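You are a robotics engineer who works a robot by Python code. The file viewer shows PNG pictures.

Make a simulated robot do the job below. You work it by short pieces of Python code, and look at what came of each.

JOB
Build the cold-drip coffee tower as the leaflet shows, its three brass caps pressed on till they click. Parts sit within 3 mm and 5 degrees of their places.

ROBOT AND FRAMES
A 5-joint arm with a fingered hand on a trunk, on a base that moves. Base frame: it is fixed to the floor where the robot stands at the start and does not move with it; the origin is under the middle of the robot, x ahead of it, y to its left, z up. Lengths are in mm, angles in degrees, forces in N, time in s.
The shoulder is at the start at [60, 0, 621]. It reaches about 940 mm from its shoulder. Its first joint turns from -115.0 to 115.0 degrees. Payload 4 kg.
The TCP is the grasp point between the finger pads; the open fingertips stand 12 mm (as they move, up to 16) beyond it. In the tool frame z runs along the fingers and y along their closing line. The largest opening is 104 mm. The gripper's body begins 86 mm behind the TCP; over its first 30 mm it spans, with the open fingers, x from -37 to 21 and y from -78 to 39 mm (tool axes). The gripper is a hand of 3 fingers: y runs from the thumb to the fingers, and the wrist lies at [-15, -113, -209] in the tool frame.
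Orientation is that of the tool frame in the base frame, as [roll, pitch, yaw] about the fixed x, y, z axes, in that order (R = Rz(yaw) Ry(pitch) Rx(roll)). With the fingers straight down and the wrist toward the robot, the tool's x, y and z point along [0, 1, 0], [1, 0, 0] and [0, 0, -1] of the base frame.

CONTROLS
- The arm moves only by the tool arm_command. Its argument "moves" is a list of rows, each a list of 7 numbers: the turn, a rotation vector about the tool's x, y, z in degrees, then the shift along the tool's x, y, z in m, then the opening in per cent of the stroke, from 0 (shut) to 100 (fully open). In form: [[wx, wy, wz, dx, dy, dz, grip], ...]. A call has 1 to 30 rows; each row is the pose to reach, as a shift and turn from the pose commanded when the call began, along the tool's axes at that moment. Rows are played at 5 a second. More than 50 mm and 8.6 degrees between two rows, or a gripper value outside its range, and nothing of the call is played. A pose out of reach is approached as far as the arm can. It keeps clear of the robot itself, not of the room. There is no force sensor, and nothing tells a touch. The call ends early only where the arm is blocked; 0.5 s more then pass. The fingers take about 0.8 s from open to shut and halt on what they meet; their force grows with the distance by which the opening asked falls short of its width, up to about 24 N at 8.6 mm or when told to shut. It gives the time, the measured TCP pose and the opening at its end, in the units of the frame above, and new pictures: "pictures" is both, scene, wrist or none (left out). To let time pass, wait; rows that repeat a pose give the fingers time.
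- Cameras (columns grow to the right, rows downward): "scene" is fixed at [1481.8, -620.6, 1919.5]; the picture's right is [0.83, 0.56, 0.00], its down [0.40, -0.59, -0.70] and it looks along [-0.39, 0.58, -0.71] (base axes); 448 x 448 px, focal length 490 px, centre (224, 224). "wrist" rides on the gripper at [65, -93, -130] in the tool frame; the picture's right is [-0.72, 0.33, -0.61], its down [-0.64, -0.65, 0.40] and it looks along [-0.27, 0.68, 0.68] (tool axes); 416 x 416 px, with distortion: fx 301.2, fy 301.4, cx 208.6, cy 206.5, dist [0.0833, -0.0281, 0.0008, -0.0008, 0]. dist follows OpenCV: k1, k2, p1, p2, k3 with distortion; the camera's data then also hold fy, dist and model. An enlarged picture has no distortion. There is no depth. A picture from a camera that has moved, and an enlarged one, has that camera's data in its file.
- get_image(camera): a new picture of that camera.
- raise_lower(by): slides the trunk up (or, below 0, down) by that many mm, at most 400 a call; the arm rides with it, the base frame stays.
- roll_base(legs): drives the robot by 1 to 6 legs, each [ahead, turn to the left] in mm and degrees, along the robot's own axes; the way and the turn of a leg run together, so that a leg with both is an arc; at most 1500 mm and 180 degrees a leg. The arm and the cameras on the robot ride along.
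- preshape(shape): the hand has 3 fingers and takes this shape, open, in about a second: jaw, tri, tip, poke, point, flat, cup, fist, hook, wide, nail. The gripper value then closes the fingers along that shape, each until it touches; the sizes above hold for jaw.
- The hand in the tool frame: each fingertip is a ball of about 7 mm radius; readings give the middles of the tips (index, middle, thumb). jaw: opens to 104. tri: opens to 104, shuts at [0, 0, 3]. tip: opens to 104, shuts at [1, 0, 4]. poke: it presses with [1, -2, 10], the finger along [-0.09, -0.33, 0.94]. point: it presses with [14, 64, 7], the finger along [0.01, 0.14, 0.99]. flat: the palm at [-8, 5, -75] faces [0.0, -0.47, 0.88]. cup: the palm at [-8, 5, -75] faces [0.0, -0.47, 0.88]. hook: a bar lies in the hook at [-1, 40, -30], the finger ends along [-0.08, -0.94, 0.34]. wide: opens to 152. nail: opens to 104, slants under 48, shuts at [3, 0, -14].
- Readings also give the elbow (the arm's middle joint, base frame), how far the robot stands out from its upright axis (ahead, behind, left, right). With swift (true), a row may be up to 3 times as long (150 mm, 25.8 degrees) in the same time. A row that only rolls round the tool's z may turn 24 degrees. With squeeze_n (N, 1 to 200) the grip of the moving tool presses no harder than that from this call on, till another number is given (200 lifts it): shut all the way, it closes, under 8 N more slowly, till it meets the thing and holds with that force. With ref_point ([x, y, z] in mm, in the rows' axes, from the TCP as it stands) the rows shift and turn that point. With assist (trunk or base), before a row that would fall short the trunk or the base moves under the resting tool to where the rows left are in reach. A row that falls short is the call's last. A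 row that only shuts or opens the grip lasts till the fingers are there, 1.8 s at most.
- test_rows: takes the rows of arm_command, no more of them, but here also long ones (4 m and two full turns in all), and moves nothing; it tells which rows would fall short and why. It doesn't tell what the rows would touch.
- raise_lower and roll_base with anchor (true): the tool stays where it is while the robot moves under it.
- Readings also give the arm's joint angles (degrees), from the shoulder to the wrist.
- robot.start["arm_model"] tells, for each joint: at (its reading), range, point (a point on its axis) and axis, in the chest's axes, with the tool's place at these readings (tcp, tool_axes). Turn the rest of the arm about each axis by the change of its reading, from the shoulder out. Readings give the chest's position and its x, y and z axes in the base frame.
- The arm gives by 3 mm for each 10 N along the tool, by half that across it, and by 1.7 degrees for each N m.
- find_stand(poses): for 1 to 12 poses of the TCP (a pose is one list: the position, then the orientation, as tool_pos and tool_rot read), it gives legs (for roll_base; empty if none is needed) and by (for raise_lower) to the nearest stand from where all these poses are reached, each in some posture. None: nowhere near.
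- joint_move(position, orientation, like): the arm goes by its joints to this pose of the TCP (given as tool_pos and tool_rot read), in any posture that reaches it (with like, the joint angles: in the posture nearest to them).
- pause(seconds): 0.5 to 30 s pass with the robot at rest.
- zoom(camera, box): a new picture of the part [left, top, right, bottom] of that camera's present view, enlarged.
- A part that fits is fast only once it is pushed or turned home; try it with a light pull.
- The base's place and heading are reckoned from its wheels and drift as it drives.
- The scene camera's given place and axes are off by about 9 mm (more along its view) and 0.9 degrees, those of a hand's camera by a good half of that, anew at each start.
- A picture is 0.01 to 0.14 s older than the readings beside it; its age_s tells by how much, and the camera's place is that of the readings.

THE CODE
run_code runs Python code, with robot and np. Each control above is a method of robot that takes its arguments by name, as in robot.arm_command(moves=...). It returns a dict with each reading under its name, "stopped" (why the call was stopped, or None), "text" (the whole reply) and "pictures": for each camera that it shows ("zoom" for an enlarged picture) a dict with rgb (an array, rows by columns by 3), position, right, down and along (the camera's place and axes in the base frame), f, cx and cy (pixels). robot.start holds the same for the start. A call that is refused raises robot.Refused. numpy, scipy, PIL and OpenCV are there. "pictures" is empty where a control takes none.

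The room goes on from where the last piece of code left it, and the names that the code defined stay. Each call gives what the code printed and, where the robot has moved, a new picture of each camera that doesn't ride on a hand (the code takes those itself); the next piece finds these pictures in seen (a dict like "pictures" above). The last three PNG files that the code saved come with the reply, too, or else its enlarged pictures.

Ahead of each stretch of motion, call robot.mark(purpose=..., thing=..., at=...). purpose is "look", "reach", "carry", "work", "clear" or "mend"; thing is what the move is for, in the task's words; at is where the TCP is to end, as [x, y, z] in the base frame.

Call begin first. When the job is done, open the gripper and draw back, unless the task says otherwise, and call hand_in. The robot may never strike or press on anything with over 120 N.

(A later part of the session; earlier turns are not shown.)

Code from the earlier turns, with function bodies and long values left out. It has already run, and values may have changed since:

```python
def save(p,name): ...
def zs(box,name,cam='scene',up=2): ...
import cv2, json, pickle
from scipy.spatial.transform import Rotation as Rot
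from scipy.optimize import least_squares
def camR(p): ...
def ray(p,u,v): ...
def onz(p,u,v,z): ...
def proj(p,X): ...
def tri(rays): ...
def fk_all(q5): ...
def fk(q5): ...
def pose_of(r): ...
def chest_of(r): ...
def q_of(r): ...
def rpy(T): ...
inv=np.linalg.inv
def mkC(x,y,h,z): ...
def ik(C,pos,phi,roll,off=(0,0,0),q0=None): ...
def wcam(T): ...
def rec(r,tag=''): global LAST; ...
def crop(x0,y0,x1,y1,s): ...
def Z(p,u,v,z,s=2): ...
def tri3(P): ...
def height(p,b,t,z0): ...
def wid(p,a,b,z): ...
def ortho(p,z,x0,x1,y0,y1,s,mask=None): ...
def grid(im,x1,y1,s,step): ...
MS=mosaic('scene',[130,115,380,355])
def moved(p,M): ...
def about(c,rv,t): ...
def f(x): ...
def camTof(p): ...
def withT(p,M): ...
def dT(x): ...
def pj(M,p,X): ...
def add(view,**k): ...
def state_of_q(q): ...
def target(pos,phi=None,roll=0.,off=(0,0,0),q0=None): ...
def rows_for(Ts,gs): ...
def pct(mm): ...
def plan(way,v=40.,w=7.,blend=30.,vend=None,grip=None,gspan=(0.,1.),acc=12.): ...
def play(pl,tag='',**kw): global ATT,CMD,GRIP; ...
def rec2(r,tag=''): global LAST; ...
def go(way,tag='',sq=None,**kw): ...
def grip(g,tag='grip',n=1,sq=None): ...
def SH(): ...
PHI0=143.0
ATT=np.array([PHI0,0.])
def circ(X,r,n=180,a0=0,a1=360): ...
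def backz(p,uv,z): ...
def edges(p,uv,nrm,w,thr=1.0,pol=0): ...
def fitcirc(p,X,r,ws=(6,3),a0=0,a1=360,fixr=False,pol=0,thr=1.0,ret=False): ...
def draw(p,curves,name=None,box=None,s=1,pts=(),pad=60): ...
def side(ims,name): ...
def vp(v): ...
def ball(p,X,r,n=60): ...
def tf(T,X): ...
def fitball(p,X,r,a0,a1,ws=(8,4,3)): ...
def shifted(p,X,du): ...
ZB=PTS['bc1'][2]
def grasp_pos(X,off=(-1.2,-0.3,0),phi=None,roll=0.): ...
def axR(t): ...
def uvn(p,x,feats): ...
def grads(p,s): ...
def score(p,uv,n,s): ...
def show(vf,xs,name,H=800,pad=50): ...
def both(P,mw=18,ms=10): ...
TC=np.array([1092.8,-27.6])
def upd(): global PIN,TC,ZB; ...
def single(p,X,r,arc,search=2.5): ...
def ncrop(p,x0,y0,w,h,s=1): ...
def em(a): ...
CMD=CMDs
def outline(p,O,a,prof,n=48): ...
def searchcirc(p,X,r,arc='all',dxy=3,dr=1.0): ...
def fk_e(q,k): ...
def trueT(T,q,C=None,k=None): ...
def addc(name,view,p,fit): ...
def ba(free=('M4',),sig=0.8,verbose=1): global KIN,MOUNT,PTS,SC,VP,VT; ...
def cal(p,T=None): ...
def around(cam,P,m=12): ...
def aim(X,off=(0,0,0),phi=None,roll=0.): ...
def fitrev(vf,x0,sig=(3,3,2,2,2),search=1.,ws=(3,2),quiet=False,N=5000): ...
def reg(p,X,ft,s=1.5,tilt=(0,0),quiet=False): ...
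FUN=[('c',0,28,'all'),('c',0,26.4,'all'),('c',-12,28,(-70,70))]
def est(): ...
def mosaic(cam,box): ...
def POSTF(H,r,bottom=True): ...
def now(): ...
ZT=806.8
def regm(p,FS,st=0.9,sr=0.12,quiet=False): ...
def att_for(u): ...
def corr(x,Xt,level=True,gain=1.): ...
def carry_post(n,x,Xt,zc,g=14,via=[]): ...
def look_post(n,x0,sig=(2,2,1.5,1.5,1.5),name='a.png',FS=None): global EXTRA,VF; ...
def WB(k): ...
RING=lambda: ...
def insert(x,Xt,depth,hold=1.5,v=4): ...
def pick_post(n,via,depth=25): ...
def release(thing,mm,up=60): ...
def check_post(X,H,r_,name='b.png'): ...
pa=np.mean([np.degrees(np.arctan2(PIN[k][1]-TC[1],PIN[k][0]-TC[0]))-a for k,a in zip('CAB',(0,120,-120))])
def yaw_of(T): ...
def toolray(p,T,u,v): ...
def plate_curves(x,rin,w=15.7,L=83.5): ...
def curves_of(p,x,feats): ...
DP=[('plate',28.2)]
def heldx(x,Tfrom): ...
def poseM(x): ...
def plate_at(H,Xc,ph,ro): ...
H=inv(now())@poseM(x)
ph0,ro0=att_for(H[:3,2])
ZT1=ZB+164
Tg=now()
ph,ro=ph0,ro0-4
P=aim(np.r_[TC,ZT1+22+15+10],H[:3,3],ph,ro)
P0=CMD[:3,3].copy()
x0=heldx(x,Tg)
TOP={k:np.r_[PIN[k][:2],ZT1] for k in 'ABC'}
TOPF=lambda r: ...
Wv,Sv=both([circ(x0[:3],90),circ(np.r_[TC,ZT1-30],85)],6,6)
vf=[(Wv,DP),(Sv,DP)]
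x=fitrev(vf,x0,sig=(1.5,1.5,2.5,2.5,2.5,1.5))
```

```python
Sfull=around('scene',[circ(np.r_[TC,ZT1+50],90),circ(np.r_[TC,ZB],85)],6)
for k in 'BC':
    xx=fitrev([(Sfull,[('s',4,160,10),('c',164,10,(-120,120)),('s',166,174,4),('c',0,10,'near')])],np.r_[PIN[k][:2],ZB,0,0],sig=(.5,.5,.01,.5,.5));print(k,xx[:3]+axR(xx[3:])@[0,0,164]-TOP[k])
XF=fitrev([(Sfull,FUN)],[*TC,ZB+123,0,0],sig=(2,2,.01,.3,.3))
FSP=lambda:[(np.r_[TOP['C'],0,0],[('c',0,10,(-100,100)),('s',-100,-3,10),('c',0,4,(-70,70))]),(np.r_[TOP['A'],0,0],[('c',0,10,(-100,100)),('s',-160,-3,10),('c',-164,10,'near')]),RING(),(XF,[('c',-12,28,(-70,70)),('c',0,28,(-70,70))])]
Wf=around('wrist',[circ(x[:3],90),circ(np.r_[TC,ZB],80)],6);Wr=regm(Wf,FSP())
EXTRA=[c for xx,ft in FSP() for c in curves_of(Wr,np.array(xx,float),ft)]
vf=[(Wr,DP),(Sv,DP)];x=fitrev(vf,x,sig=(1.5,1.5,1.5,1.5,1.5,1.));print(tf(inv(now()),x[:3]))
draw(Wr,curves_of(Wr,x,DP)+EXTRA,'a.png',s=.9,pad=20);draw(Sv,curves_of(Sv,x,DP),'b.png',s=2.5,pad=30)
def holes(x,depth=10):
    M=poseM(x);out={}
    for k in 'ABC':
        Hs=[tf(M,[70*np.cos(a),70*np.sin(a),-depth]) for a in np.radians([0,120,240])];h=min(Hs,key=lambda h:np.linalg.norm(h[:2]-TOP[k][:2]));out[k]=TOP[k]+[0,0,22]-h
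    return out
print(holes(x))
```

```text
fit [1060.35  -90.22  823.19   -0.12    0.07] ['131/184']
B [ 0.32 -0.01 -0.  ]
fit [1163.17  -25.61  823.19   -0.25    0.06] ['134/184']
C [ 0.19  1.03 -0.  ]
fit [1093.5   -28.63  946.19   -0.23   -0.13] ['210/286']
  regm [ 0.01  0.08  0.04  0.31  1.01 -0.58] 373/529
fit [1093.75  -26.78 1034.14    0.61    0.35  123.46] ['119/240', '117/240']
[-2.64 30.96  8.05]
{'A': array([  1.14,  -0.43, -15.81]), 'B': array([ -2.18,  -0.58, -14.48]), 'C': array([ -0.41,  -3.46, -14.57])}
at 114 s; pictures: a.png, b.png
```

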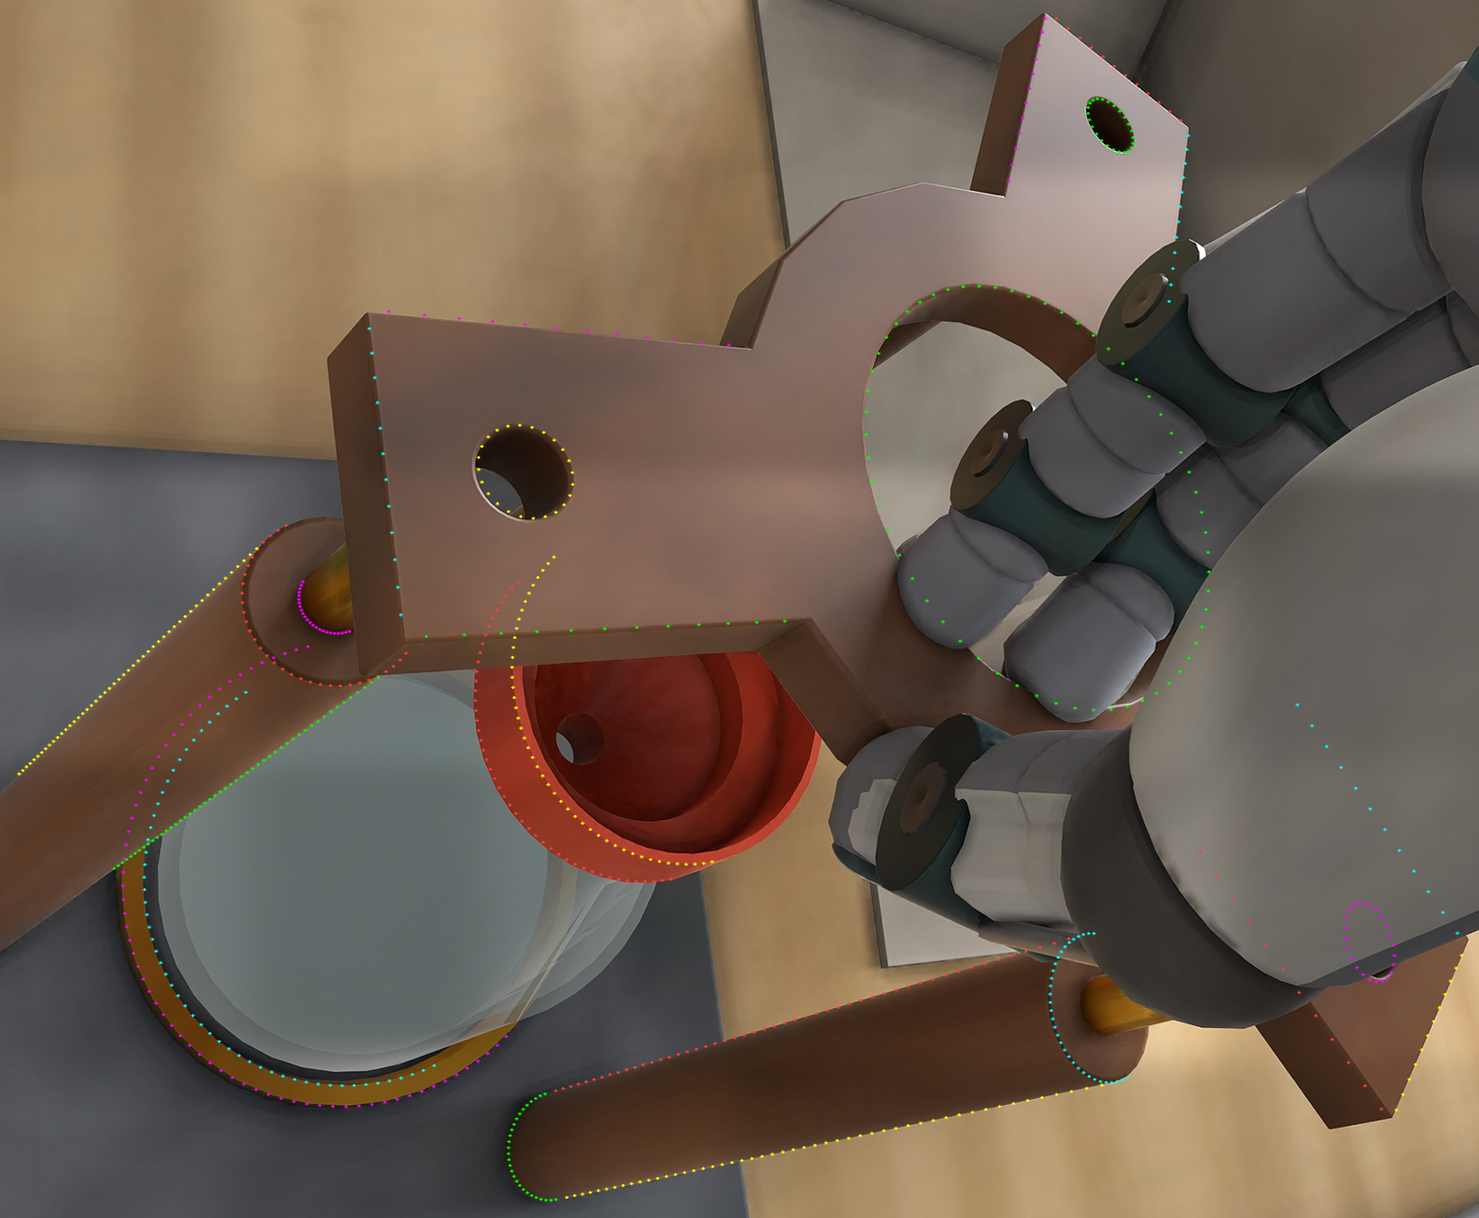

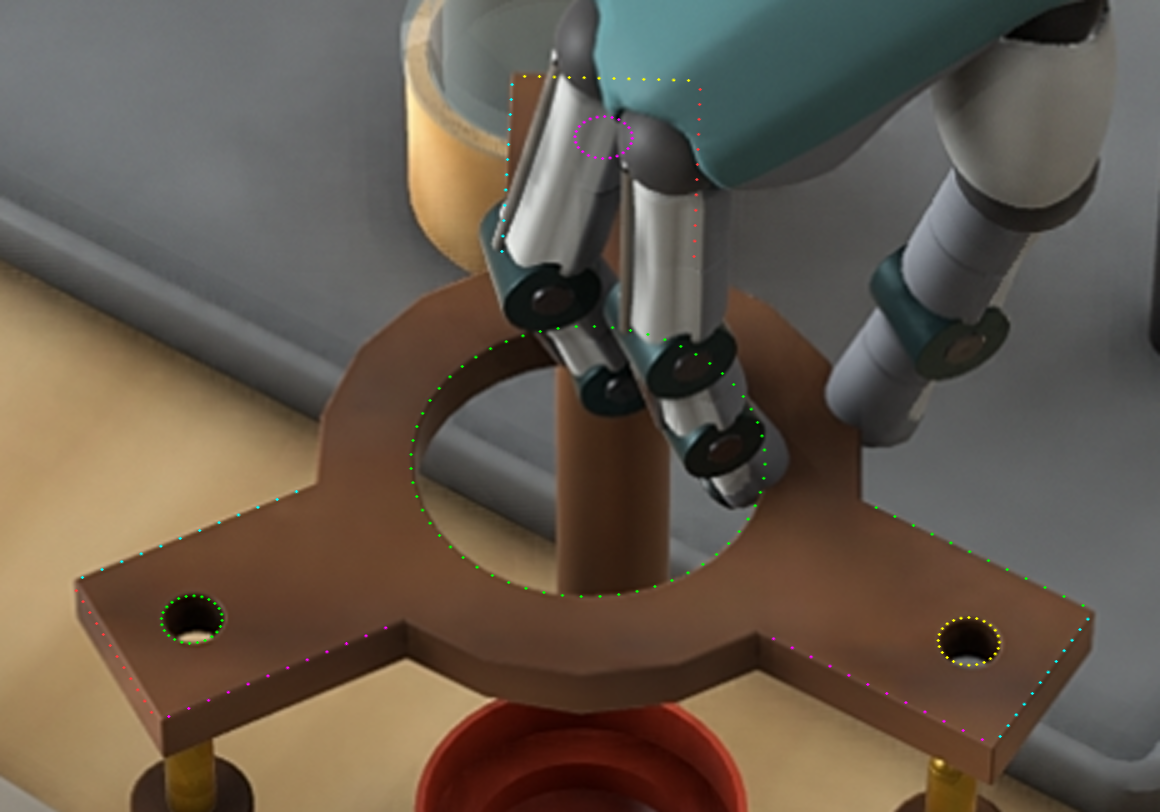

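```python
TOP['B'][:2]+=[0.3,0];TOP['C'][:2]+=[0.2,0.6];TOP['A'][:2]+=[0.3,0.6]
def plate_corr(x,gap,wt=0.35):
    Tn=now();Hh=inv(Tn)@poseM(x);bias=Tn@inv(CMD);Pt=np.array([TOP[k]+[0,0,22+gap] for k in 'ABC'])
    M=poseM(x);Hl=[np.array([70*np.cos(a),70*np.sin(a),-10]) for a in np.radians([0,120,240])]
    Hl=np.array([min(Hl,key=lambda h:np.linalg.norm(tf(M,h)[:2]-P[:2])) for P in Pt])
    def f(y):
        T=target(y[:3],y[3],y[4])[0];e=tf(bias@T@Hh,Hl)-Pt;return np.r_[e[:,:2].ravel(),e[:,2]*wt]
    s=least_squares(f,np.r_[CMD[:3,3],ATT],diff_step=1e-5);print('residual',s.fun)
    return s.x[:3],s.x[3],s.x[4]
def look_plate(x0,F,FS,sig=(1.2,1.2,1.5,1.2,1.2,1.)):
    global EXTRA
    Sv=around('scene',[circ(x0[:3],90),circ(x0[:3]-[0,0,50],85)],6);Wr=regm(around('wrist',[circ(x0[:3],90),circ(x0[:3]-[0,0,190],80)],6),FS)
    x=fitrev([(Wr,F),(Sv,F)],x0,sig=sig);print('in tool',tf(inv(now()),x[:3]))
    ex=[c for xx,ft in FS for c in curves_of(Wr,np.array(xx,float),ft)]
    a=draw(Wr,curves_of(Wr,x,F)+ex,pad=20);s=min(1000/a.shape[1],900/a.shape[0]);b=draw(Sv,curves_of(Sv,x,F),s=1.7,pad=50)
    side([cv2.resize(a,None,fx=s,fy=s,interpolation=cv2.INTER_AREA),b[:,:880]],'a.png');print(holes(x));return x
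c=plate_corr(x,4);print(c,ATT);Tg=now()
go([c],'align',v=6,w=2,vend=3);print(LAST['fingertips'])
x=look_plate(heldx(x,Tg),DP,FSP())
```

```text
residual [-0.14 -0.28  0.05  0.32  0.07 -0.03 -0.26  0.05  0.22]
(array([1115.06,   -6.56, 1028.32]), np.float64(137.7313384159545), np.float64(-0.11997730107537556)) [137.97  -2.08]
align t 114.9 cmd [1115.06   -6.56 1028.32] err [-0.86  1.86  0.98] rerr [0.14 0.05 0.02] gap 8.1 q [-28.4   7.6 108.5  21.7  -0.2] chest [1501.7, 454.3, 1019.0] 
[[6.5, 7.0, 3.9], [-10.6, 10.3, 4.6], [-0.3, -17.5, 2.4]]
  regm [ 0.11  0.25  0.09 -0.54  1.12 -1.38] 362/529
fit [1093.95  -27.83 1024.5    -0.29    0.18  122.17] ['112/240', '127/240']
in tool [-1.99 30.93  8.11]
{'A': array([-0.1 ,  0.52, -5.13]), 'B': array([-0.72, -0.09, -5.72]), 'C': array([-0.52, -0.09, -5.07])}
at 115 s; pictures: scene, a.png
```

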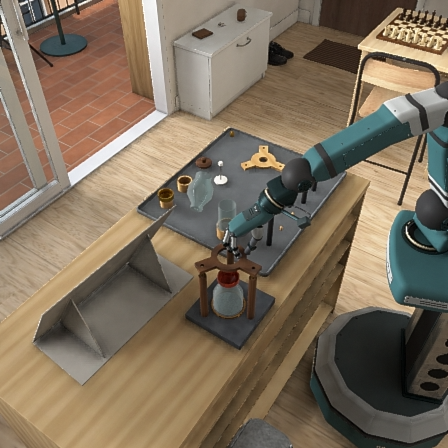

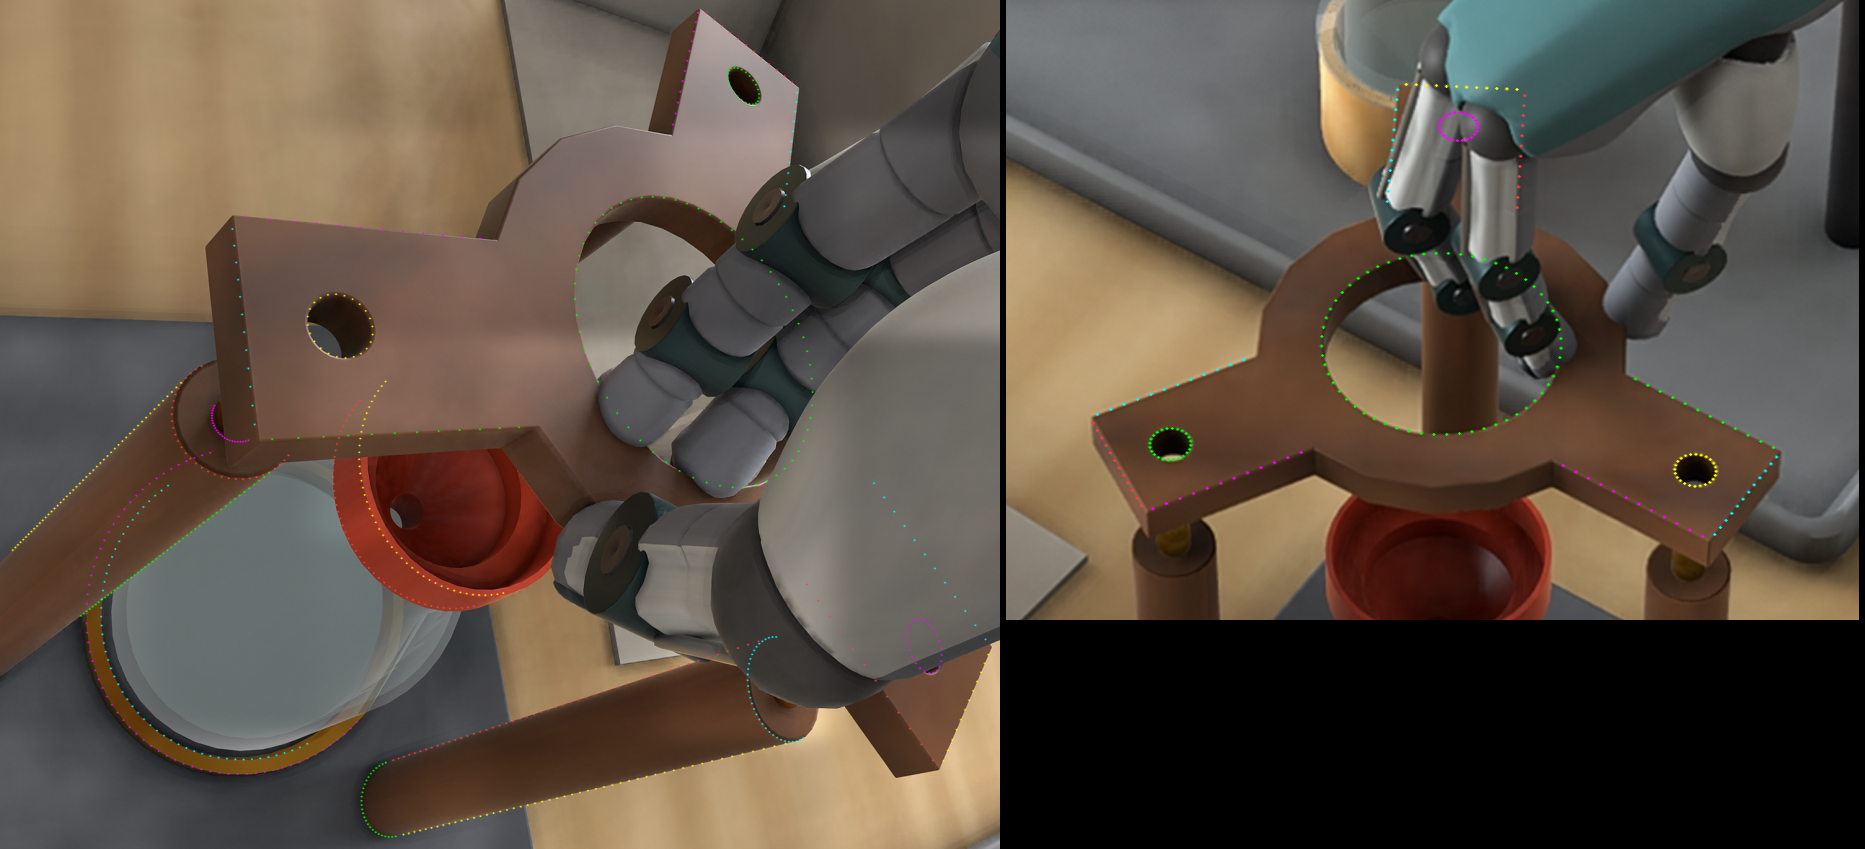

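```python
Tg=now();P0=CMD[:3,3].copy()
go([P0+[-0.4,0.1,-14]],'engage',v=3.5,acc=3)
x=look_plate(heldx(x,Tg),DP,FSP(),sig=(1.2,1.2,2.5,2.5,2.5,1.))
h=holes(x)
if np.hypot(*x[3:5])<1.3 and min(v[2] for v in h.values())>6:
    Tg=now();go([CMD[:3,3]+[0,0,ZT1+10-x[2]-0.3]],'seat',v=4,acc=3)
    x=look_plate(heldx(x,Tg),DP,FSP()[1:],sig=(1.2,1.2,2,2,2,1.));print(x[2]-ZT1)
```

```text
engage t 116.2 cmd [1114.66   -6.46 1014.32] err [-0.76  0.36  0.58] rerr [0.14 0.05 0.06] gap 7.0 q [-28.5   8.6 109.8  19.5  -0.2] chest [1501.7, 454.2, 1019.0] 
  regm [ 0.16  0.02  0.13  0.75  1.67 -0.44] 292/529
fit [1093.26  -28.07 1009.71   -1.24   -0.33  120.98] ['103/240', '104/240']
in tool [-2.98 30.94  8.3 ]
{'A': array([-0.75,  0.17, 10.99]), 'B': array([ 1.17, -0.39,  8.36]), 'C': array([0.04, 1.77, 9.11])}
seat t 117.2 cmd [1114.66   -6.46 1001.51] err [0.04 0.06 1.09] rerr [0.14 0.05 0.06] gap 7.0 q [-28.5   9.4 110.9  17.5  -0.2] chest [1501.6, 454.2, 1019.0] 
  regm [-0.02  0.13  0.1   0.67  0.93 -1.45] 217/372
fit [1093.75  -27.87  998.26   -0.07   -0.16  120.95] ['124/240', '105/240']
in tool [-3.01 30.5   7.55]
{'A': array([-1.24, -0.26, 21.11]), 'B': array([ 0.73, -0.8 , 20.96]), 'C': array([-0.42,  1.41, 20.74])}
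11.064041070237863
at 117 s; pictures: scene, a.png
```

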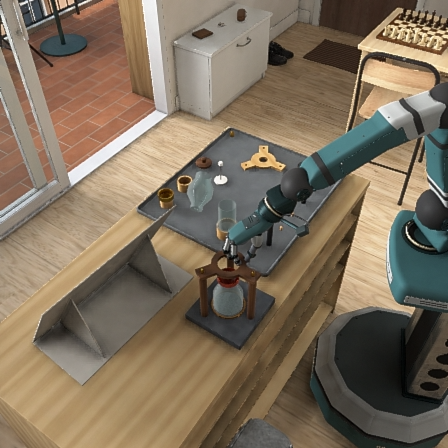

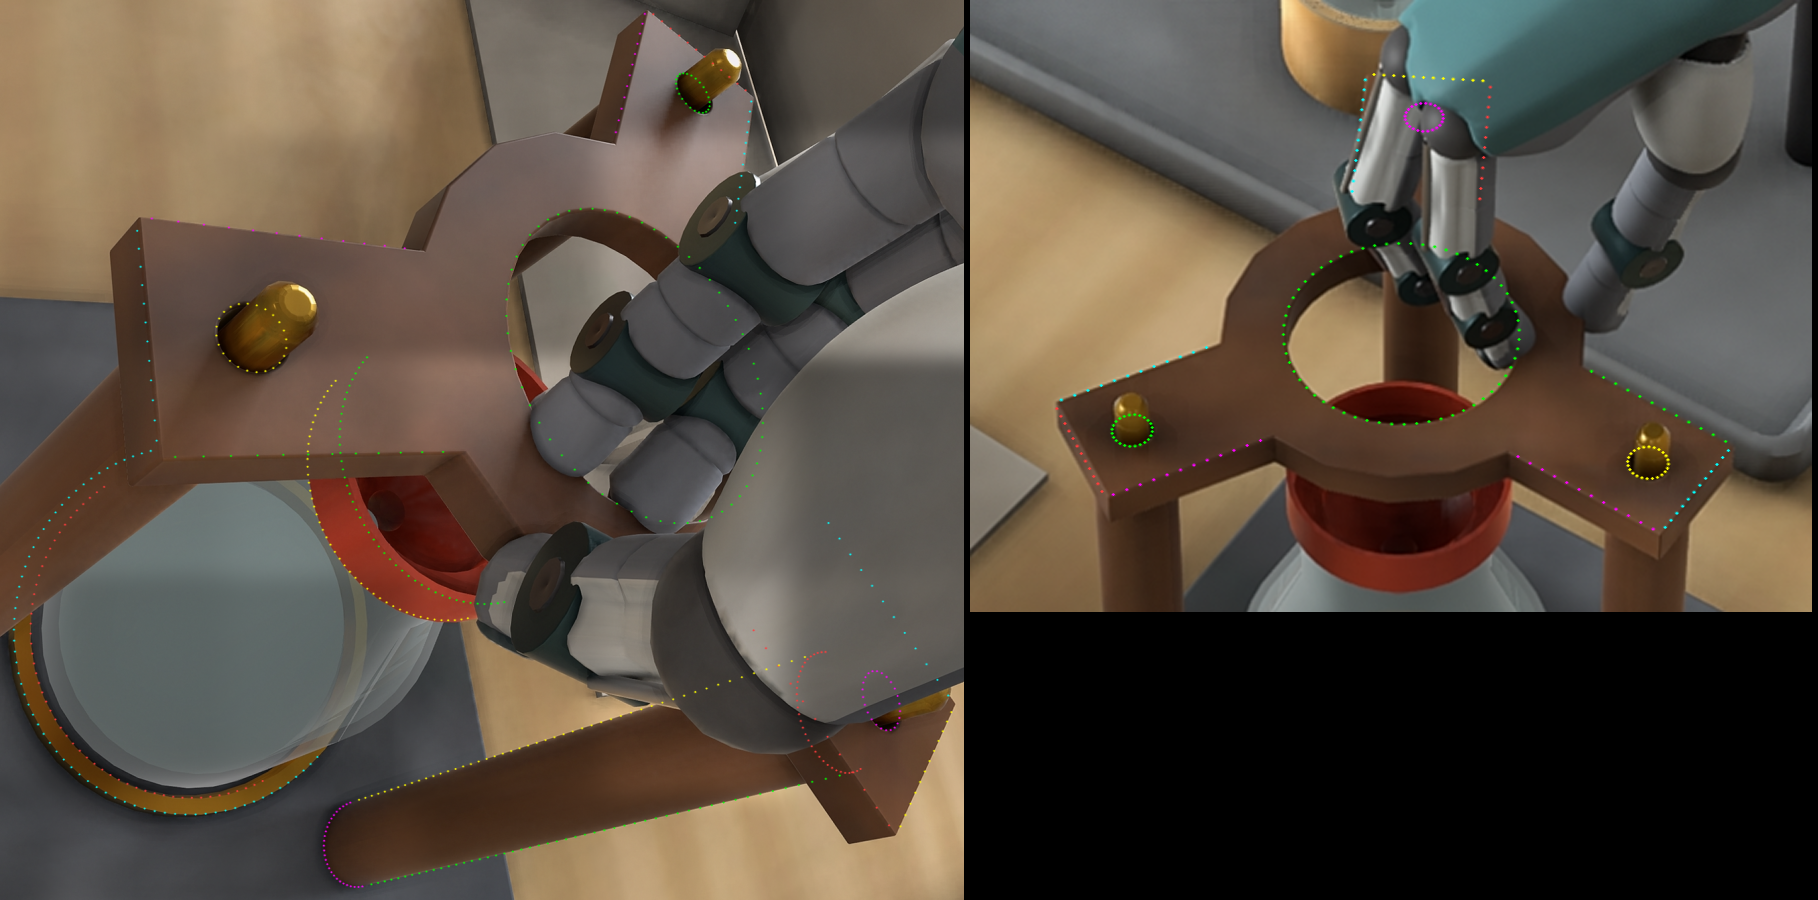

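```python
EXTRA=[]
Sv=around('scene',[circ(PTS['cyl'],40),circ(np.r_[PTS['cyl'][:2],ZT],40)],8)
xcy=fitrev([(Sv,[('c',0,27,'all'),('c',0,24.6,'all'),('s',-70,-3,27)])],[*PTS['cyl'],0,0],sig=(1.5,1.5,.01,.3,.3))
m6=vp('M6')
for h in (-78,-80,-82,-84,-86): print(h,searchcirc(m6,PTS['cyl']+[0,0,h],33,(-100,100),dxy=1.5,dr=1)[0]-PTS['cyl'],searchcirc(cal(MS),PTS['cyl']+[0,0,h],33,(-100,100),dxy=1.5,dr=1))
print(PTS['cyl'])
draw(m6,[circ(PTS['cyl']+[0,0,h],r_) for h,r_ in((0,27),(0,24.6),(-82,33),(-85,33),(-95,24.6),(-112,3),(ZT-PTS['cyl'][2],32))],'b.png',s=1.6)
release('dark plate',32)
CYL=[('c',0,27,'all'),('c',0,24.6,'all'),('s',-70,-30,27)]
G=aim(xcy[:3]-[0,0,10],(-1.2,-3.5,0))
robot.mark(purpose='reach',thing='glass cylinder',at=list(G))
go([CMD[:3,3]+[0,0,70],(np.r_[G[:2],1055],PHI0,0.),G],'to cylinder',v=42,blend=[25,60],grip=pct(76),gspan=(.2,.6),vend=5)
Wv,Sv=both([circ(xcy[:3],45),circ(xcy[:3]-[0,0,124],35)],10,10)
vf=[(Wv,CYL),(Sv,CYL)];x=fitrev(vf,xcy,sig=(1.5,1.5,1,.3,.3));print(tf(inv(now()),x[:3]))
show(vf,x,'a.png',pad=130)
```

```text
fit [930.04 193.09 931.33  -0.27  -0.05] ['300/328']
-78 [  1.79  -0.81 -78.  ] (array([930.84, 191.83, 853.33]), np.float64(32.87465532611108), '79/180')
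-80 [  0.61  -0.63 -80.  ] (array([929.68, 193.44, 851.33]), np.float64(32.95756544599867), '86/180')
-82 [  2.3   -0.88 -82.  ] (array([931.15, 191.28, 849.33]), np.float64(32.96787985332326), '123/180')
-84 [  1.15  -0.71 -84.  ] (array([930.01, 192.81, 847.33]), np.float64(33.00425009902162), '126/180')
-86 [ -0.02  -0.53 -86.  ] (array([928.88, 194.37, 845.33]), np.float64(33.05143576451815), '130/180')
[929.9  193.37 931.33]
open t 118.5 cmd [1114.66   -6.46 1001.51] err [ 0.94  0.86 -0.41] rerr [0.14 0.05 0.06] gap 32.8 q [-28.5   9.4 111.1  17.3  -0.2] chest [1501.7, 454.3, 1019.0] 
tips [[5.9, 22.9, 4.8], [-12.0, 23.4, 4.1], [0.0, -24.9, 2.6]]
to cylinder t 121.8 cmd [926.1  190.28 920.57] err [-0.9  -1.28 -0.57] rerr [-0.13 -0.17 -0.13] gap 76.1 q [ -0.7  21.6 106.7  14.6   0.3] chest [1501.6, 454.3, 1019.0] 
fit [930.15 192.97 931.31  -0.02   0.07] ['100/292', '229/292']
[-1.95 -4.79 -9.91]
at 122 s; pictures: scene, b.png, a.png
```

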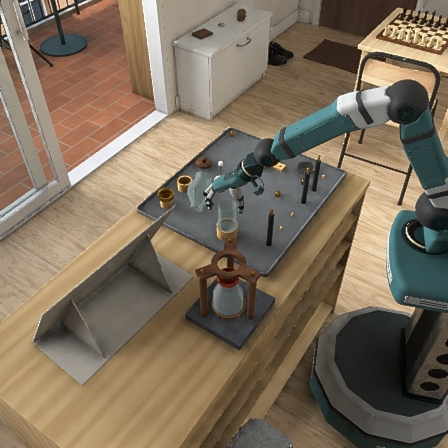

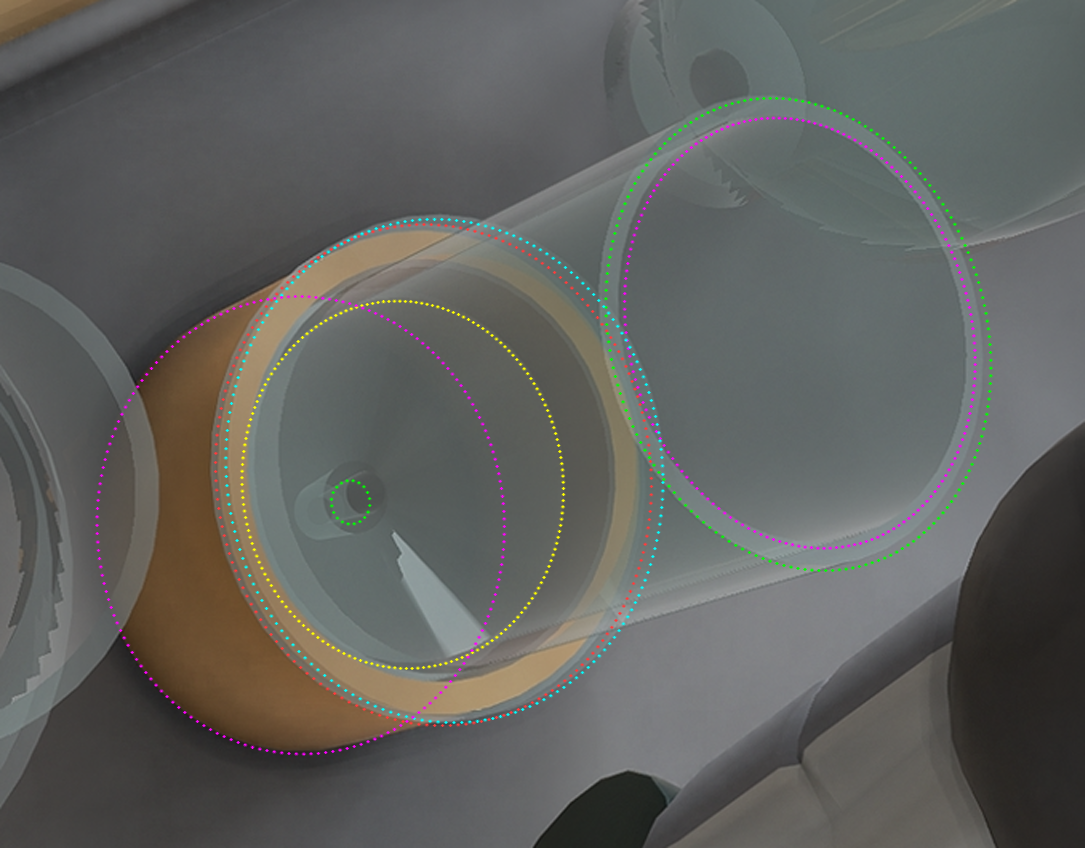

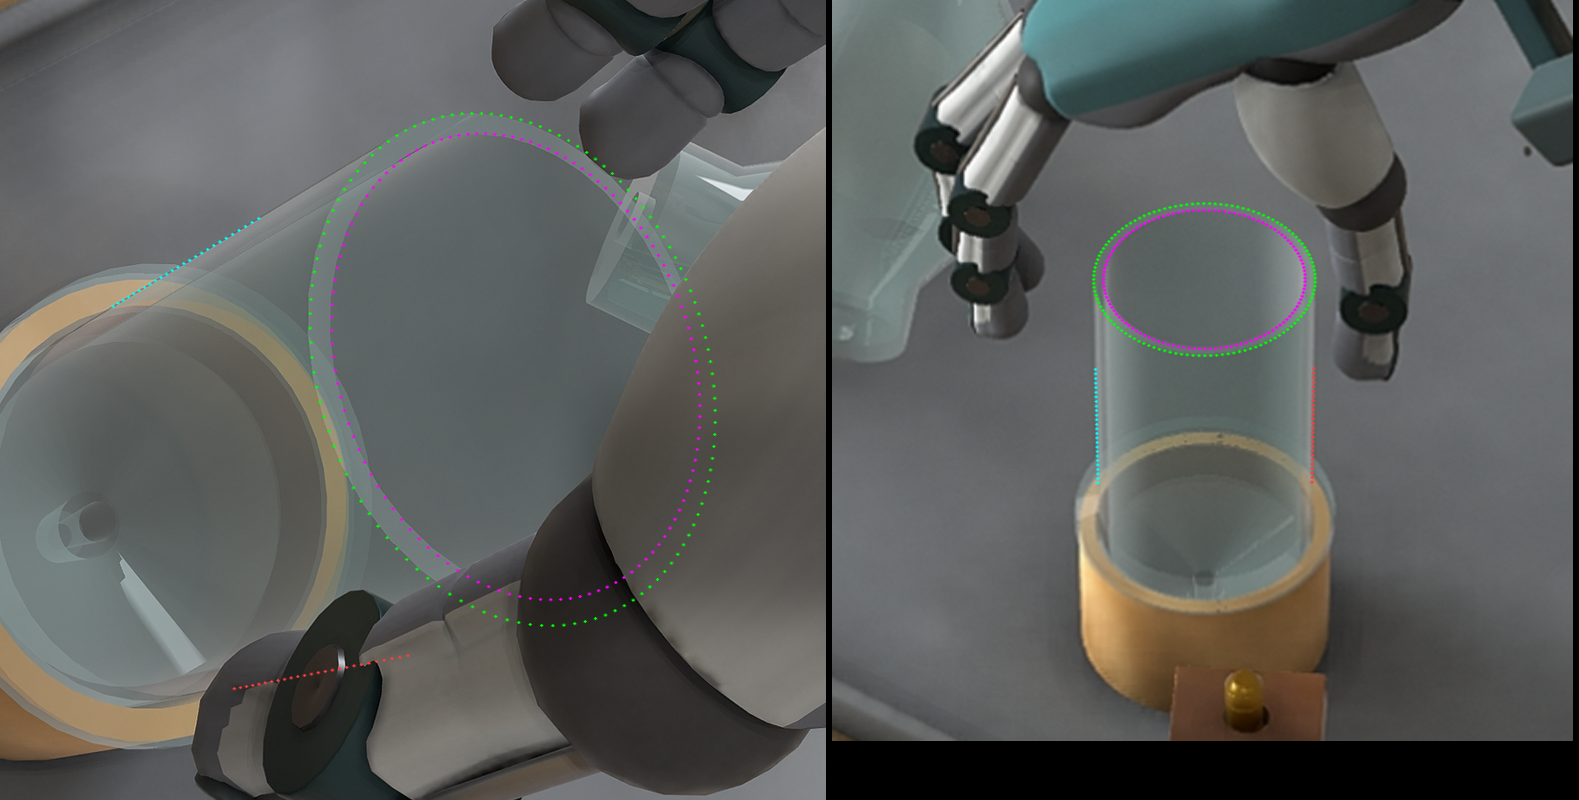

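```python
ZP1=997.8
Sp=around('scene',[circ(np.r_[TC,ZP1],90)],6);XD=fitrev([(Sp,DP)],np.r_[TC,ZP1,0,0,121.5],sig=(1,1,.01,.1,.1,1));print('plate off',XD[:2]-TC,XD[5]-120-pa)
grip(0,sq=14)
CYL=[('c',0,27,'all'),('c',0,24.6,'all'),('s',-75,-30,27),('c',-85.5,33,(-70,70)),('c',-81,33,(110,250))]
Wv,Sv=both([circ(xcy[:3],45),circ(xcy[:3]-[0,0,124],35)],10,10)
x=fitrev([(Wv,CYL),(Sv,CYL)],x,sig=(1.5,1.5,1,1,1));Tg=now();off=tf(inv(Tg),x[:3]-[0,0,90]);print(off)
P=aim(np.r_[XD[:2],ZP1+104-90],off);P0=CMD[:3,3].copy()
robot.mark(purpose='carry',thing='glass cylinder',at=list(P-[0,0,18]))
go([[P0[0],P0[1],1152],[P[0],P[1],1152],P],'carry',v=36,blend=[60,25],vend=5);print(LAST['fingertips'])
x0=heldx(x,Tg)
def look(x0,F,FS,P,sig=(2,2,1.5,1.5,1.5),name='a.png',FSc=None,pad=40):
    Sv=around('scene',P,8);Wr=around('wrist',P,10)
    if FS: Wr=regm(Wr,FS)
    FSc=F if FSc is None else FSc
    x=fitrev([(Wr,F),(Sv,FSc)],x0,sig=sig);print('in tool',tf(inv(now()),x[:3]))
    ex=lambda p:[c for xx,ft in (FS or []) for c in curves_of(p,np.array(xx,float),ft)]
    a=draw(Wr,curves_of(Wr,x,F)+ex(Wr),pad=pad);s=min(1000/a.shape[1],900/a.shape[0],1.5)
    b=draw(Sv,curves_of(Sv,x,FSc),box=[0,0,9999,9999],s=min(850/Sv['rgb'].shape[1],900/Sv['rgb'].shape[0]))
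    side([cv2.resize(a,None,fx=s,fy=s,interpolation=cv2.INTER_AREA),b],name)
    global VF;VF=(Wr,Sv)
    return x
x=look(x0,CYL,[(XD,DP)],[circ(x0[:3],40),circ(XD[:3],88)])
print('to hole',np.r_[XD[:2],ZP1]-(x[:3]+axR(x[3:])@[0,0,-96]))
```

```text
fit [1093.9   -27.91  997.8    -0.02   -0.07  121.37] ['145/240']
plate off [0.7  0.25] -0.49470540893506265
grip t 123.7 cmd [926.1  190.28 920.57] err [-0.9  -1.38 -0.67] rerr [-0.17 -0.08 -0.13] gap 45.6 q [ -0.7  21.6 106.8  14.6   0.3] chest [1501.6, 454.3, 1019.0] 
tips [[6.6, 25.2, 4.6], [-11.2, 24.2, 4.3], [-0.2, -38.3, 2.6]]
fit [931.2  193.54 931.4   -0.11   0.72] ['181/392', '169/392']
[-2.59 -5.63 79.64]
carry t 127.8 cmd [1091.17  -34.77 1091.04] err [1.73 0.27 0.46] rerr [-0.21  0.05  0.01] gap 42.0 q [-28.4  13.6  88.6  40.6   0.1] chest [1501.7, 454.2, 1019.0] 
[[7.0, 23.3, 3.9], [-10.6, 22.9, 3.8], [-1.0, -37.5, 3.0]]
  regm [-0.08  0.12  0.07  0.65  0.25 -1.54] 157/226
fit [1094.36  -25.83 1103.38    0.3     0.89] ['198/392', '225/392']
in tool [ -3.54  -6.68 -11.05]
to hole [ 1.04 -2.58 -9.59]
at 128 s; pictures: scene, a.png
```

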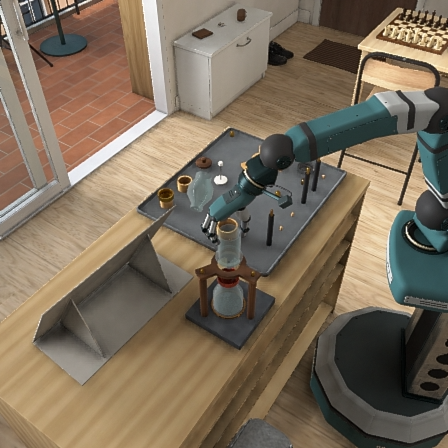

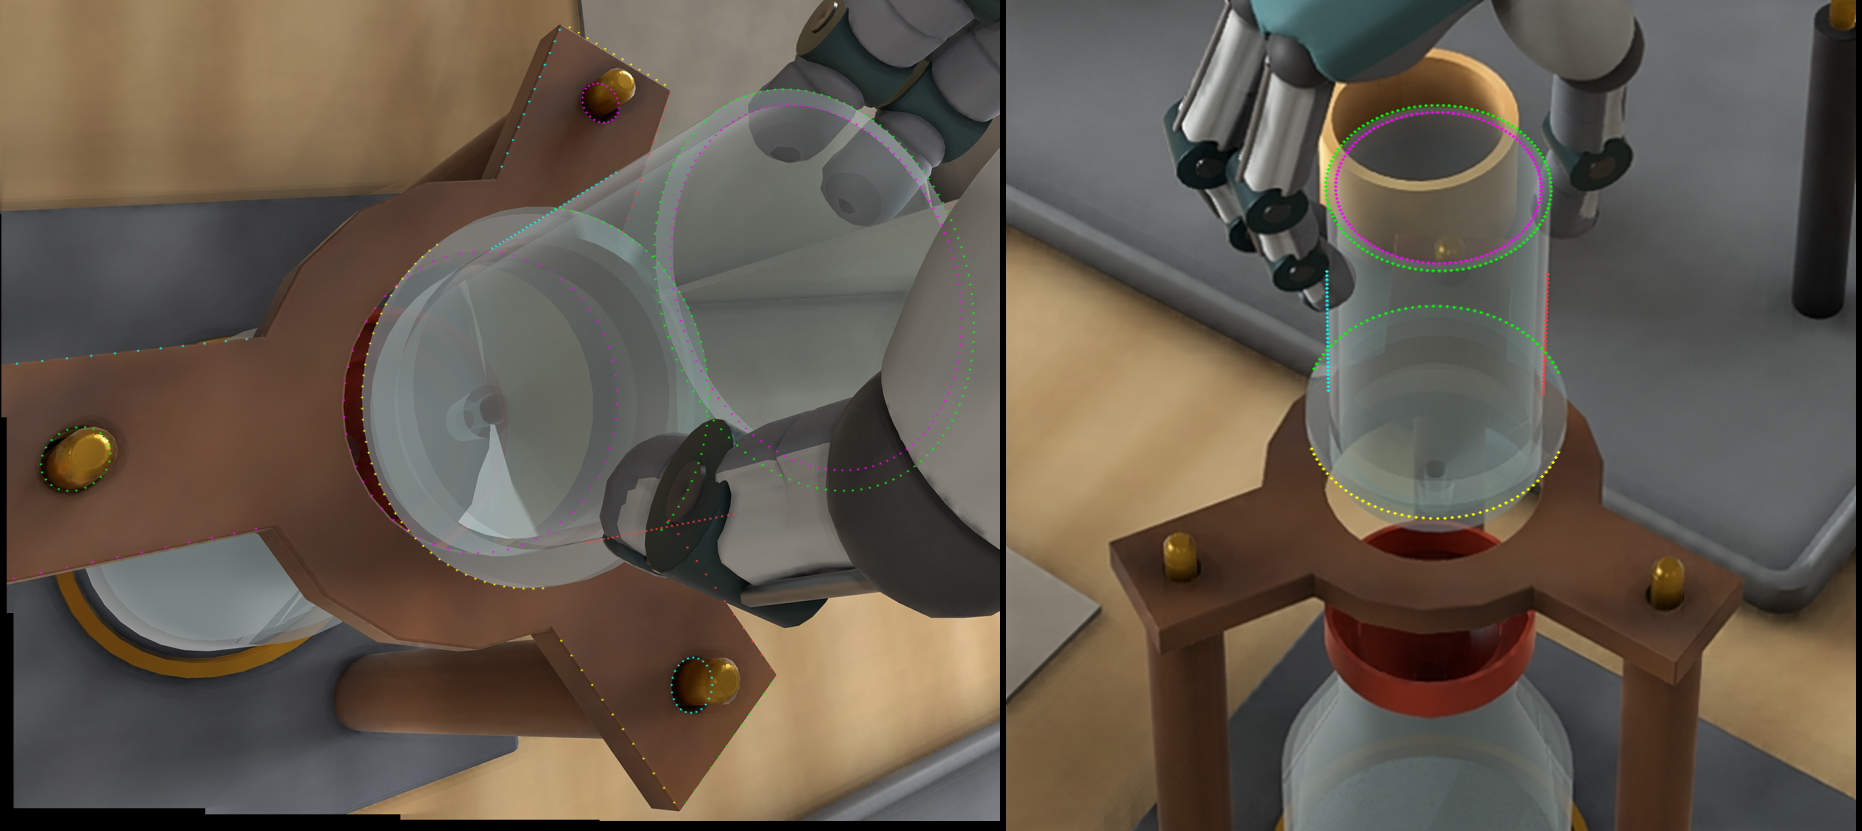

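```python
Xc=np.r_[(XD[:2]+TC)/2+ (XD[:2]-TC)/4,ZP1]
Tg=now();go([corr(x,Xc+[0,0,99.5])],'align',v=5,w=2,vend=3)
x=look(heldx(x,Tg),CYL,[(XD,DP)],[circ(x0[:3],40),circ(XD[:3],88)],sig=(1.5,1.5,1.5,.7,.7),name='b.png')
e=Xc-(x[:3]+axR(x[3:])@[0,0,-96]);print('to hole',e)
if np.linalg.norm(e[:2])<1.5:
    Tg=now();P0=CMD[:3,3].copy();go([P0+[e[0],e[1],-1.5],P0+[e[0],e[1],ZP1+85.5-x[2]-0.3]],'insert',v=4,acc=3,blend=.5)
    x=look(heldx(x,Tg),CYL,[(XD,DP)],[circ(x0[:3],40),circ(XD[:3],88)],sig=(1.5,1.5,3,1,1));print('seat',Xc+[0,0,85.5]-x[:3])
```

```text
align t 128.6 cmd [1090.56  -36.95 1084.98] err [-0.96 -0.25 -0.98] rerr [0.12 0.02 0.2 ] gap 42.0 q [-28.4  14.7  88.1  40.6   1.3] chest [1501.6, 454.2, 1019.0] 
  regm [-0.06  0.06  0.07  0.14  0.05 -2.04] 147/224
fit [1092.95  -29.44 1095.92    0.33   -0.01] ['240/392', '267/392']
in tool [ -2.56  -6.64 -10.51]
to hole [ 0.76  0.9  -2.12]
insert t 129.9 cmd [1091.32  -36.04 1072.06] err [-0.82 -0.36  2.04] rerr [0.12 0.02 0.19] gap 42.0 q [-28.4  14.8  89.9  38.7   1.3] chest [1501.6, 454.2, 1019.0] 
  regm [-0.    0.08  0.06  0.43  0.46 -1.07] 156/226
fit [1093.14  -28.58 1084.27    0.32    0.15] ['198/392', '271/392']
in tool [ -3.02  -6.29 -10.27]
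seat [ 0.59  0.6  -0.97]
at 130 s; pictures: scene, b.png, a.png
```

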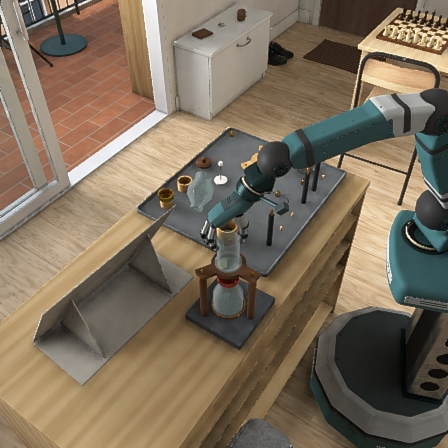

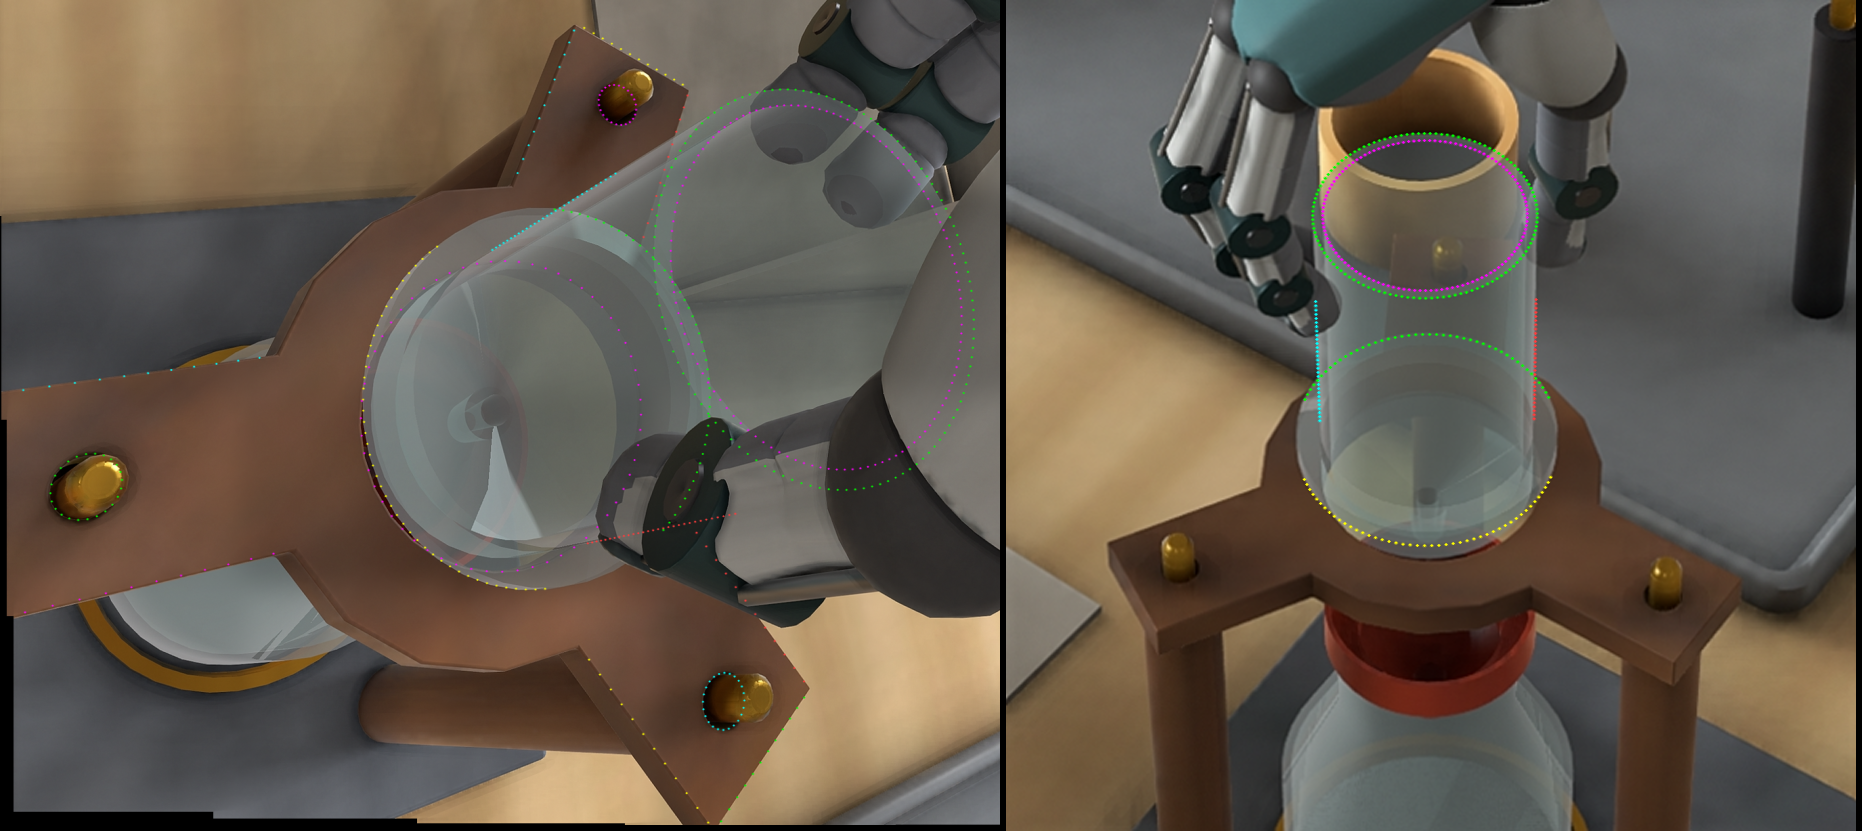

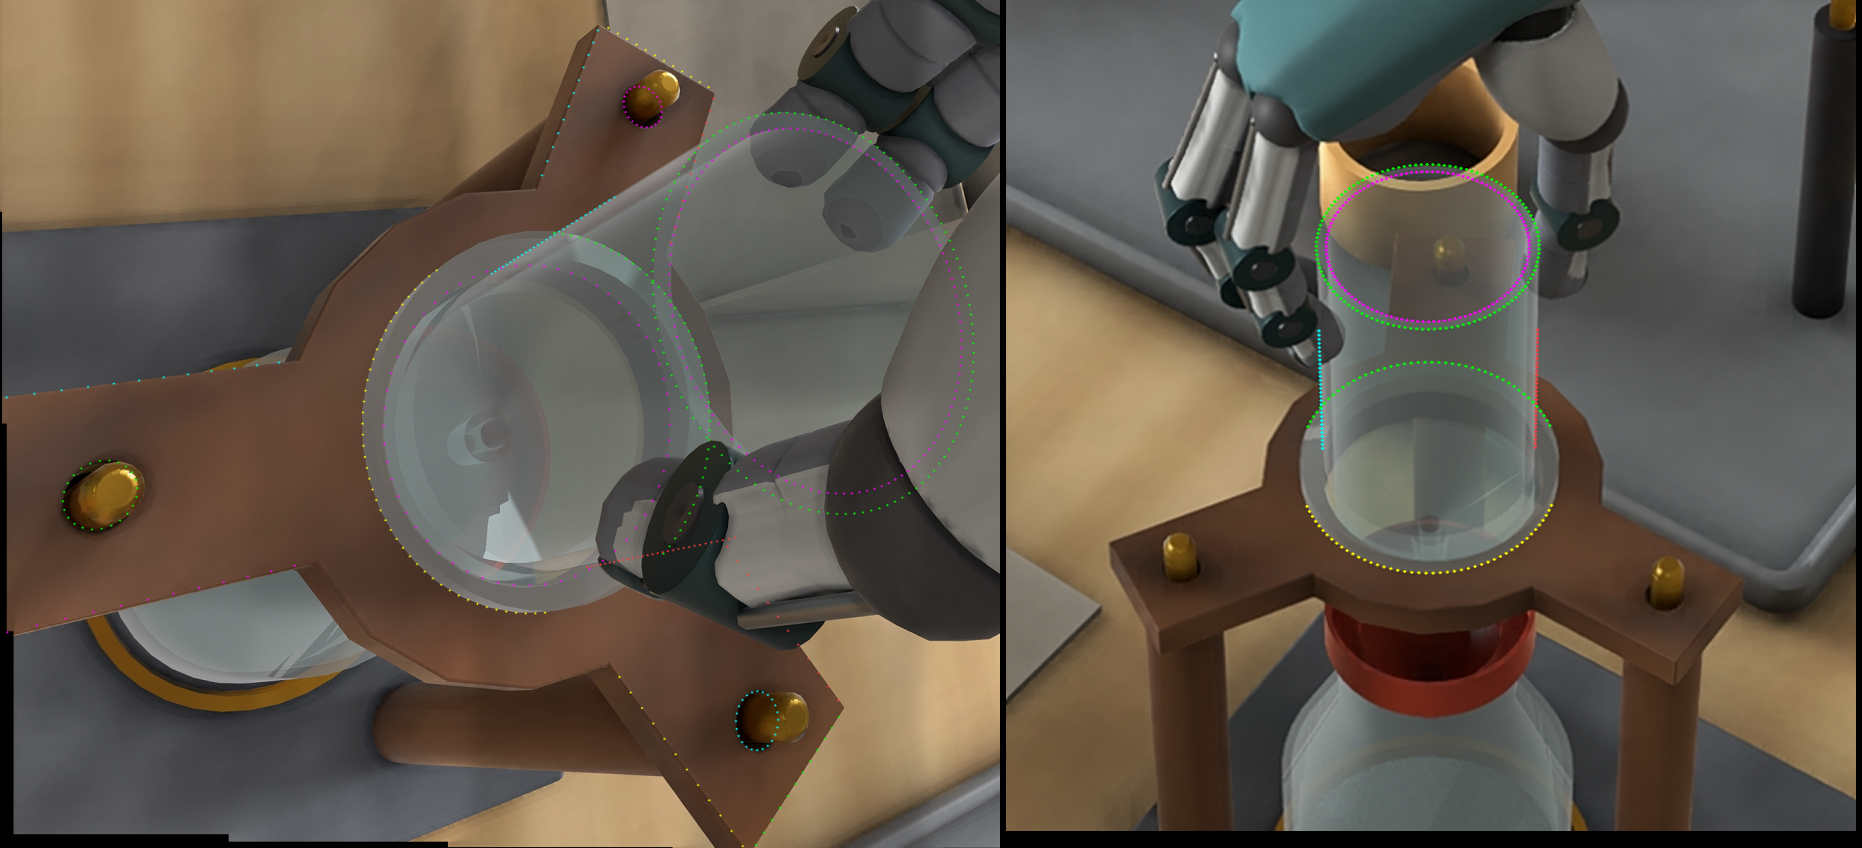

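```python
release('glass cylinder',76)
Sv=around('scene',[circ(PTS['fbase'],30),circ(PTS['fbase']+[0,0,85],15)],8)
print(PTS['fbase'],PTS['fbase'][2]-ZT)
m5,m4=vp('M5'),vp('M4')
for p in(m5,m4,vp('M6')): print(searchcirc(p,PTS['fbase'],21.5,'all',dxy=1,dr=1.5))
X,e=tri([ray(m5,516,1253.5),ray(cal(MS),544,285),ray(m4,699,421)]);print(X,e,X[2]-ZT)
FIL=[('c',0,22.5,(-80,80)),('c',7.5,22.5,(100,260)),('s',20,66,2),('s',72,81,7.3),('c',70,7.3,(-70,70))]
x0=np.r_[PTS['fbase'][:2],ZT,0,0]
side([draw(p,curves_of(p,x0,FIL+[('c',84,6,'all')]),s=s_,pad=25) for p,s_ in((m5,2.5),(vp('M6'),1.7),(Sv,3))],'a.png')
```

```text
open t 131.2 cmd [1091.32  -36.04 1072.06] err [-0.72 -0.56  1.84] rerr [0.12 0.02 0.19] gap 76.4 q [-28.4  14.9  89.9  38.7   1.3] chest [1501.7, 454.2, 1019.0] 
tips [[5.3, 44.9, 3.9], [-11.0, 44.7, 3.4], [0.1, -46.2, 2.9]]
[765.24 385.08 815.11] 8.305656607334981
(array([765.41, 384.66, 815.11]), np.float64(21.990282225186004), '144/180')
(array([765.48, 384.76, 815.11]), np.float64(22.160232281080475), '162/180')
(array([766.43, 384.22, 815.11]), np.float64(22.11407269599858), '107/180')
[764.83 384.99 889.59] [0.6791839991718107, 0.2785679403944999, 0.49447564832785523] 82.78574118555764
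at 131 s; pictures: scene, a.png
```

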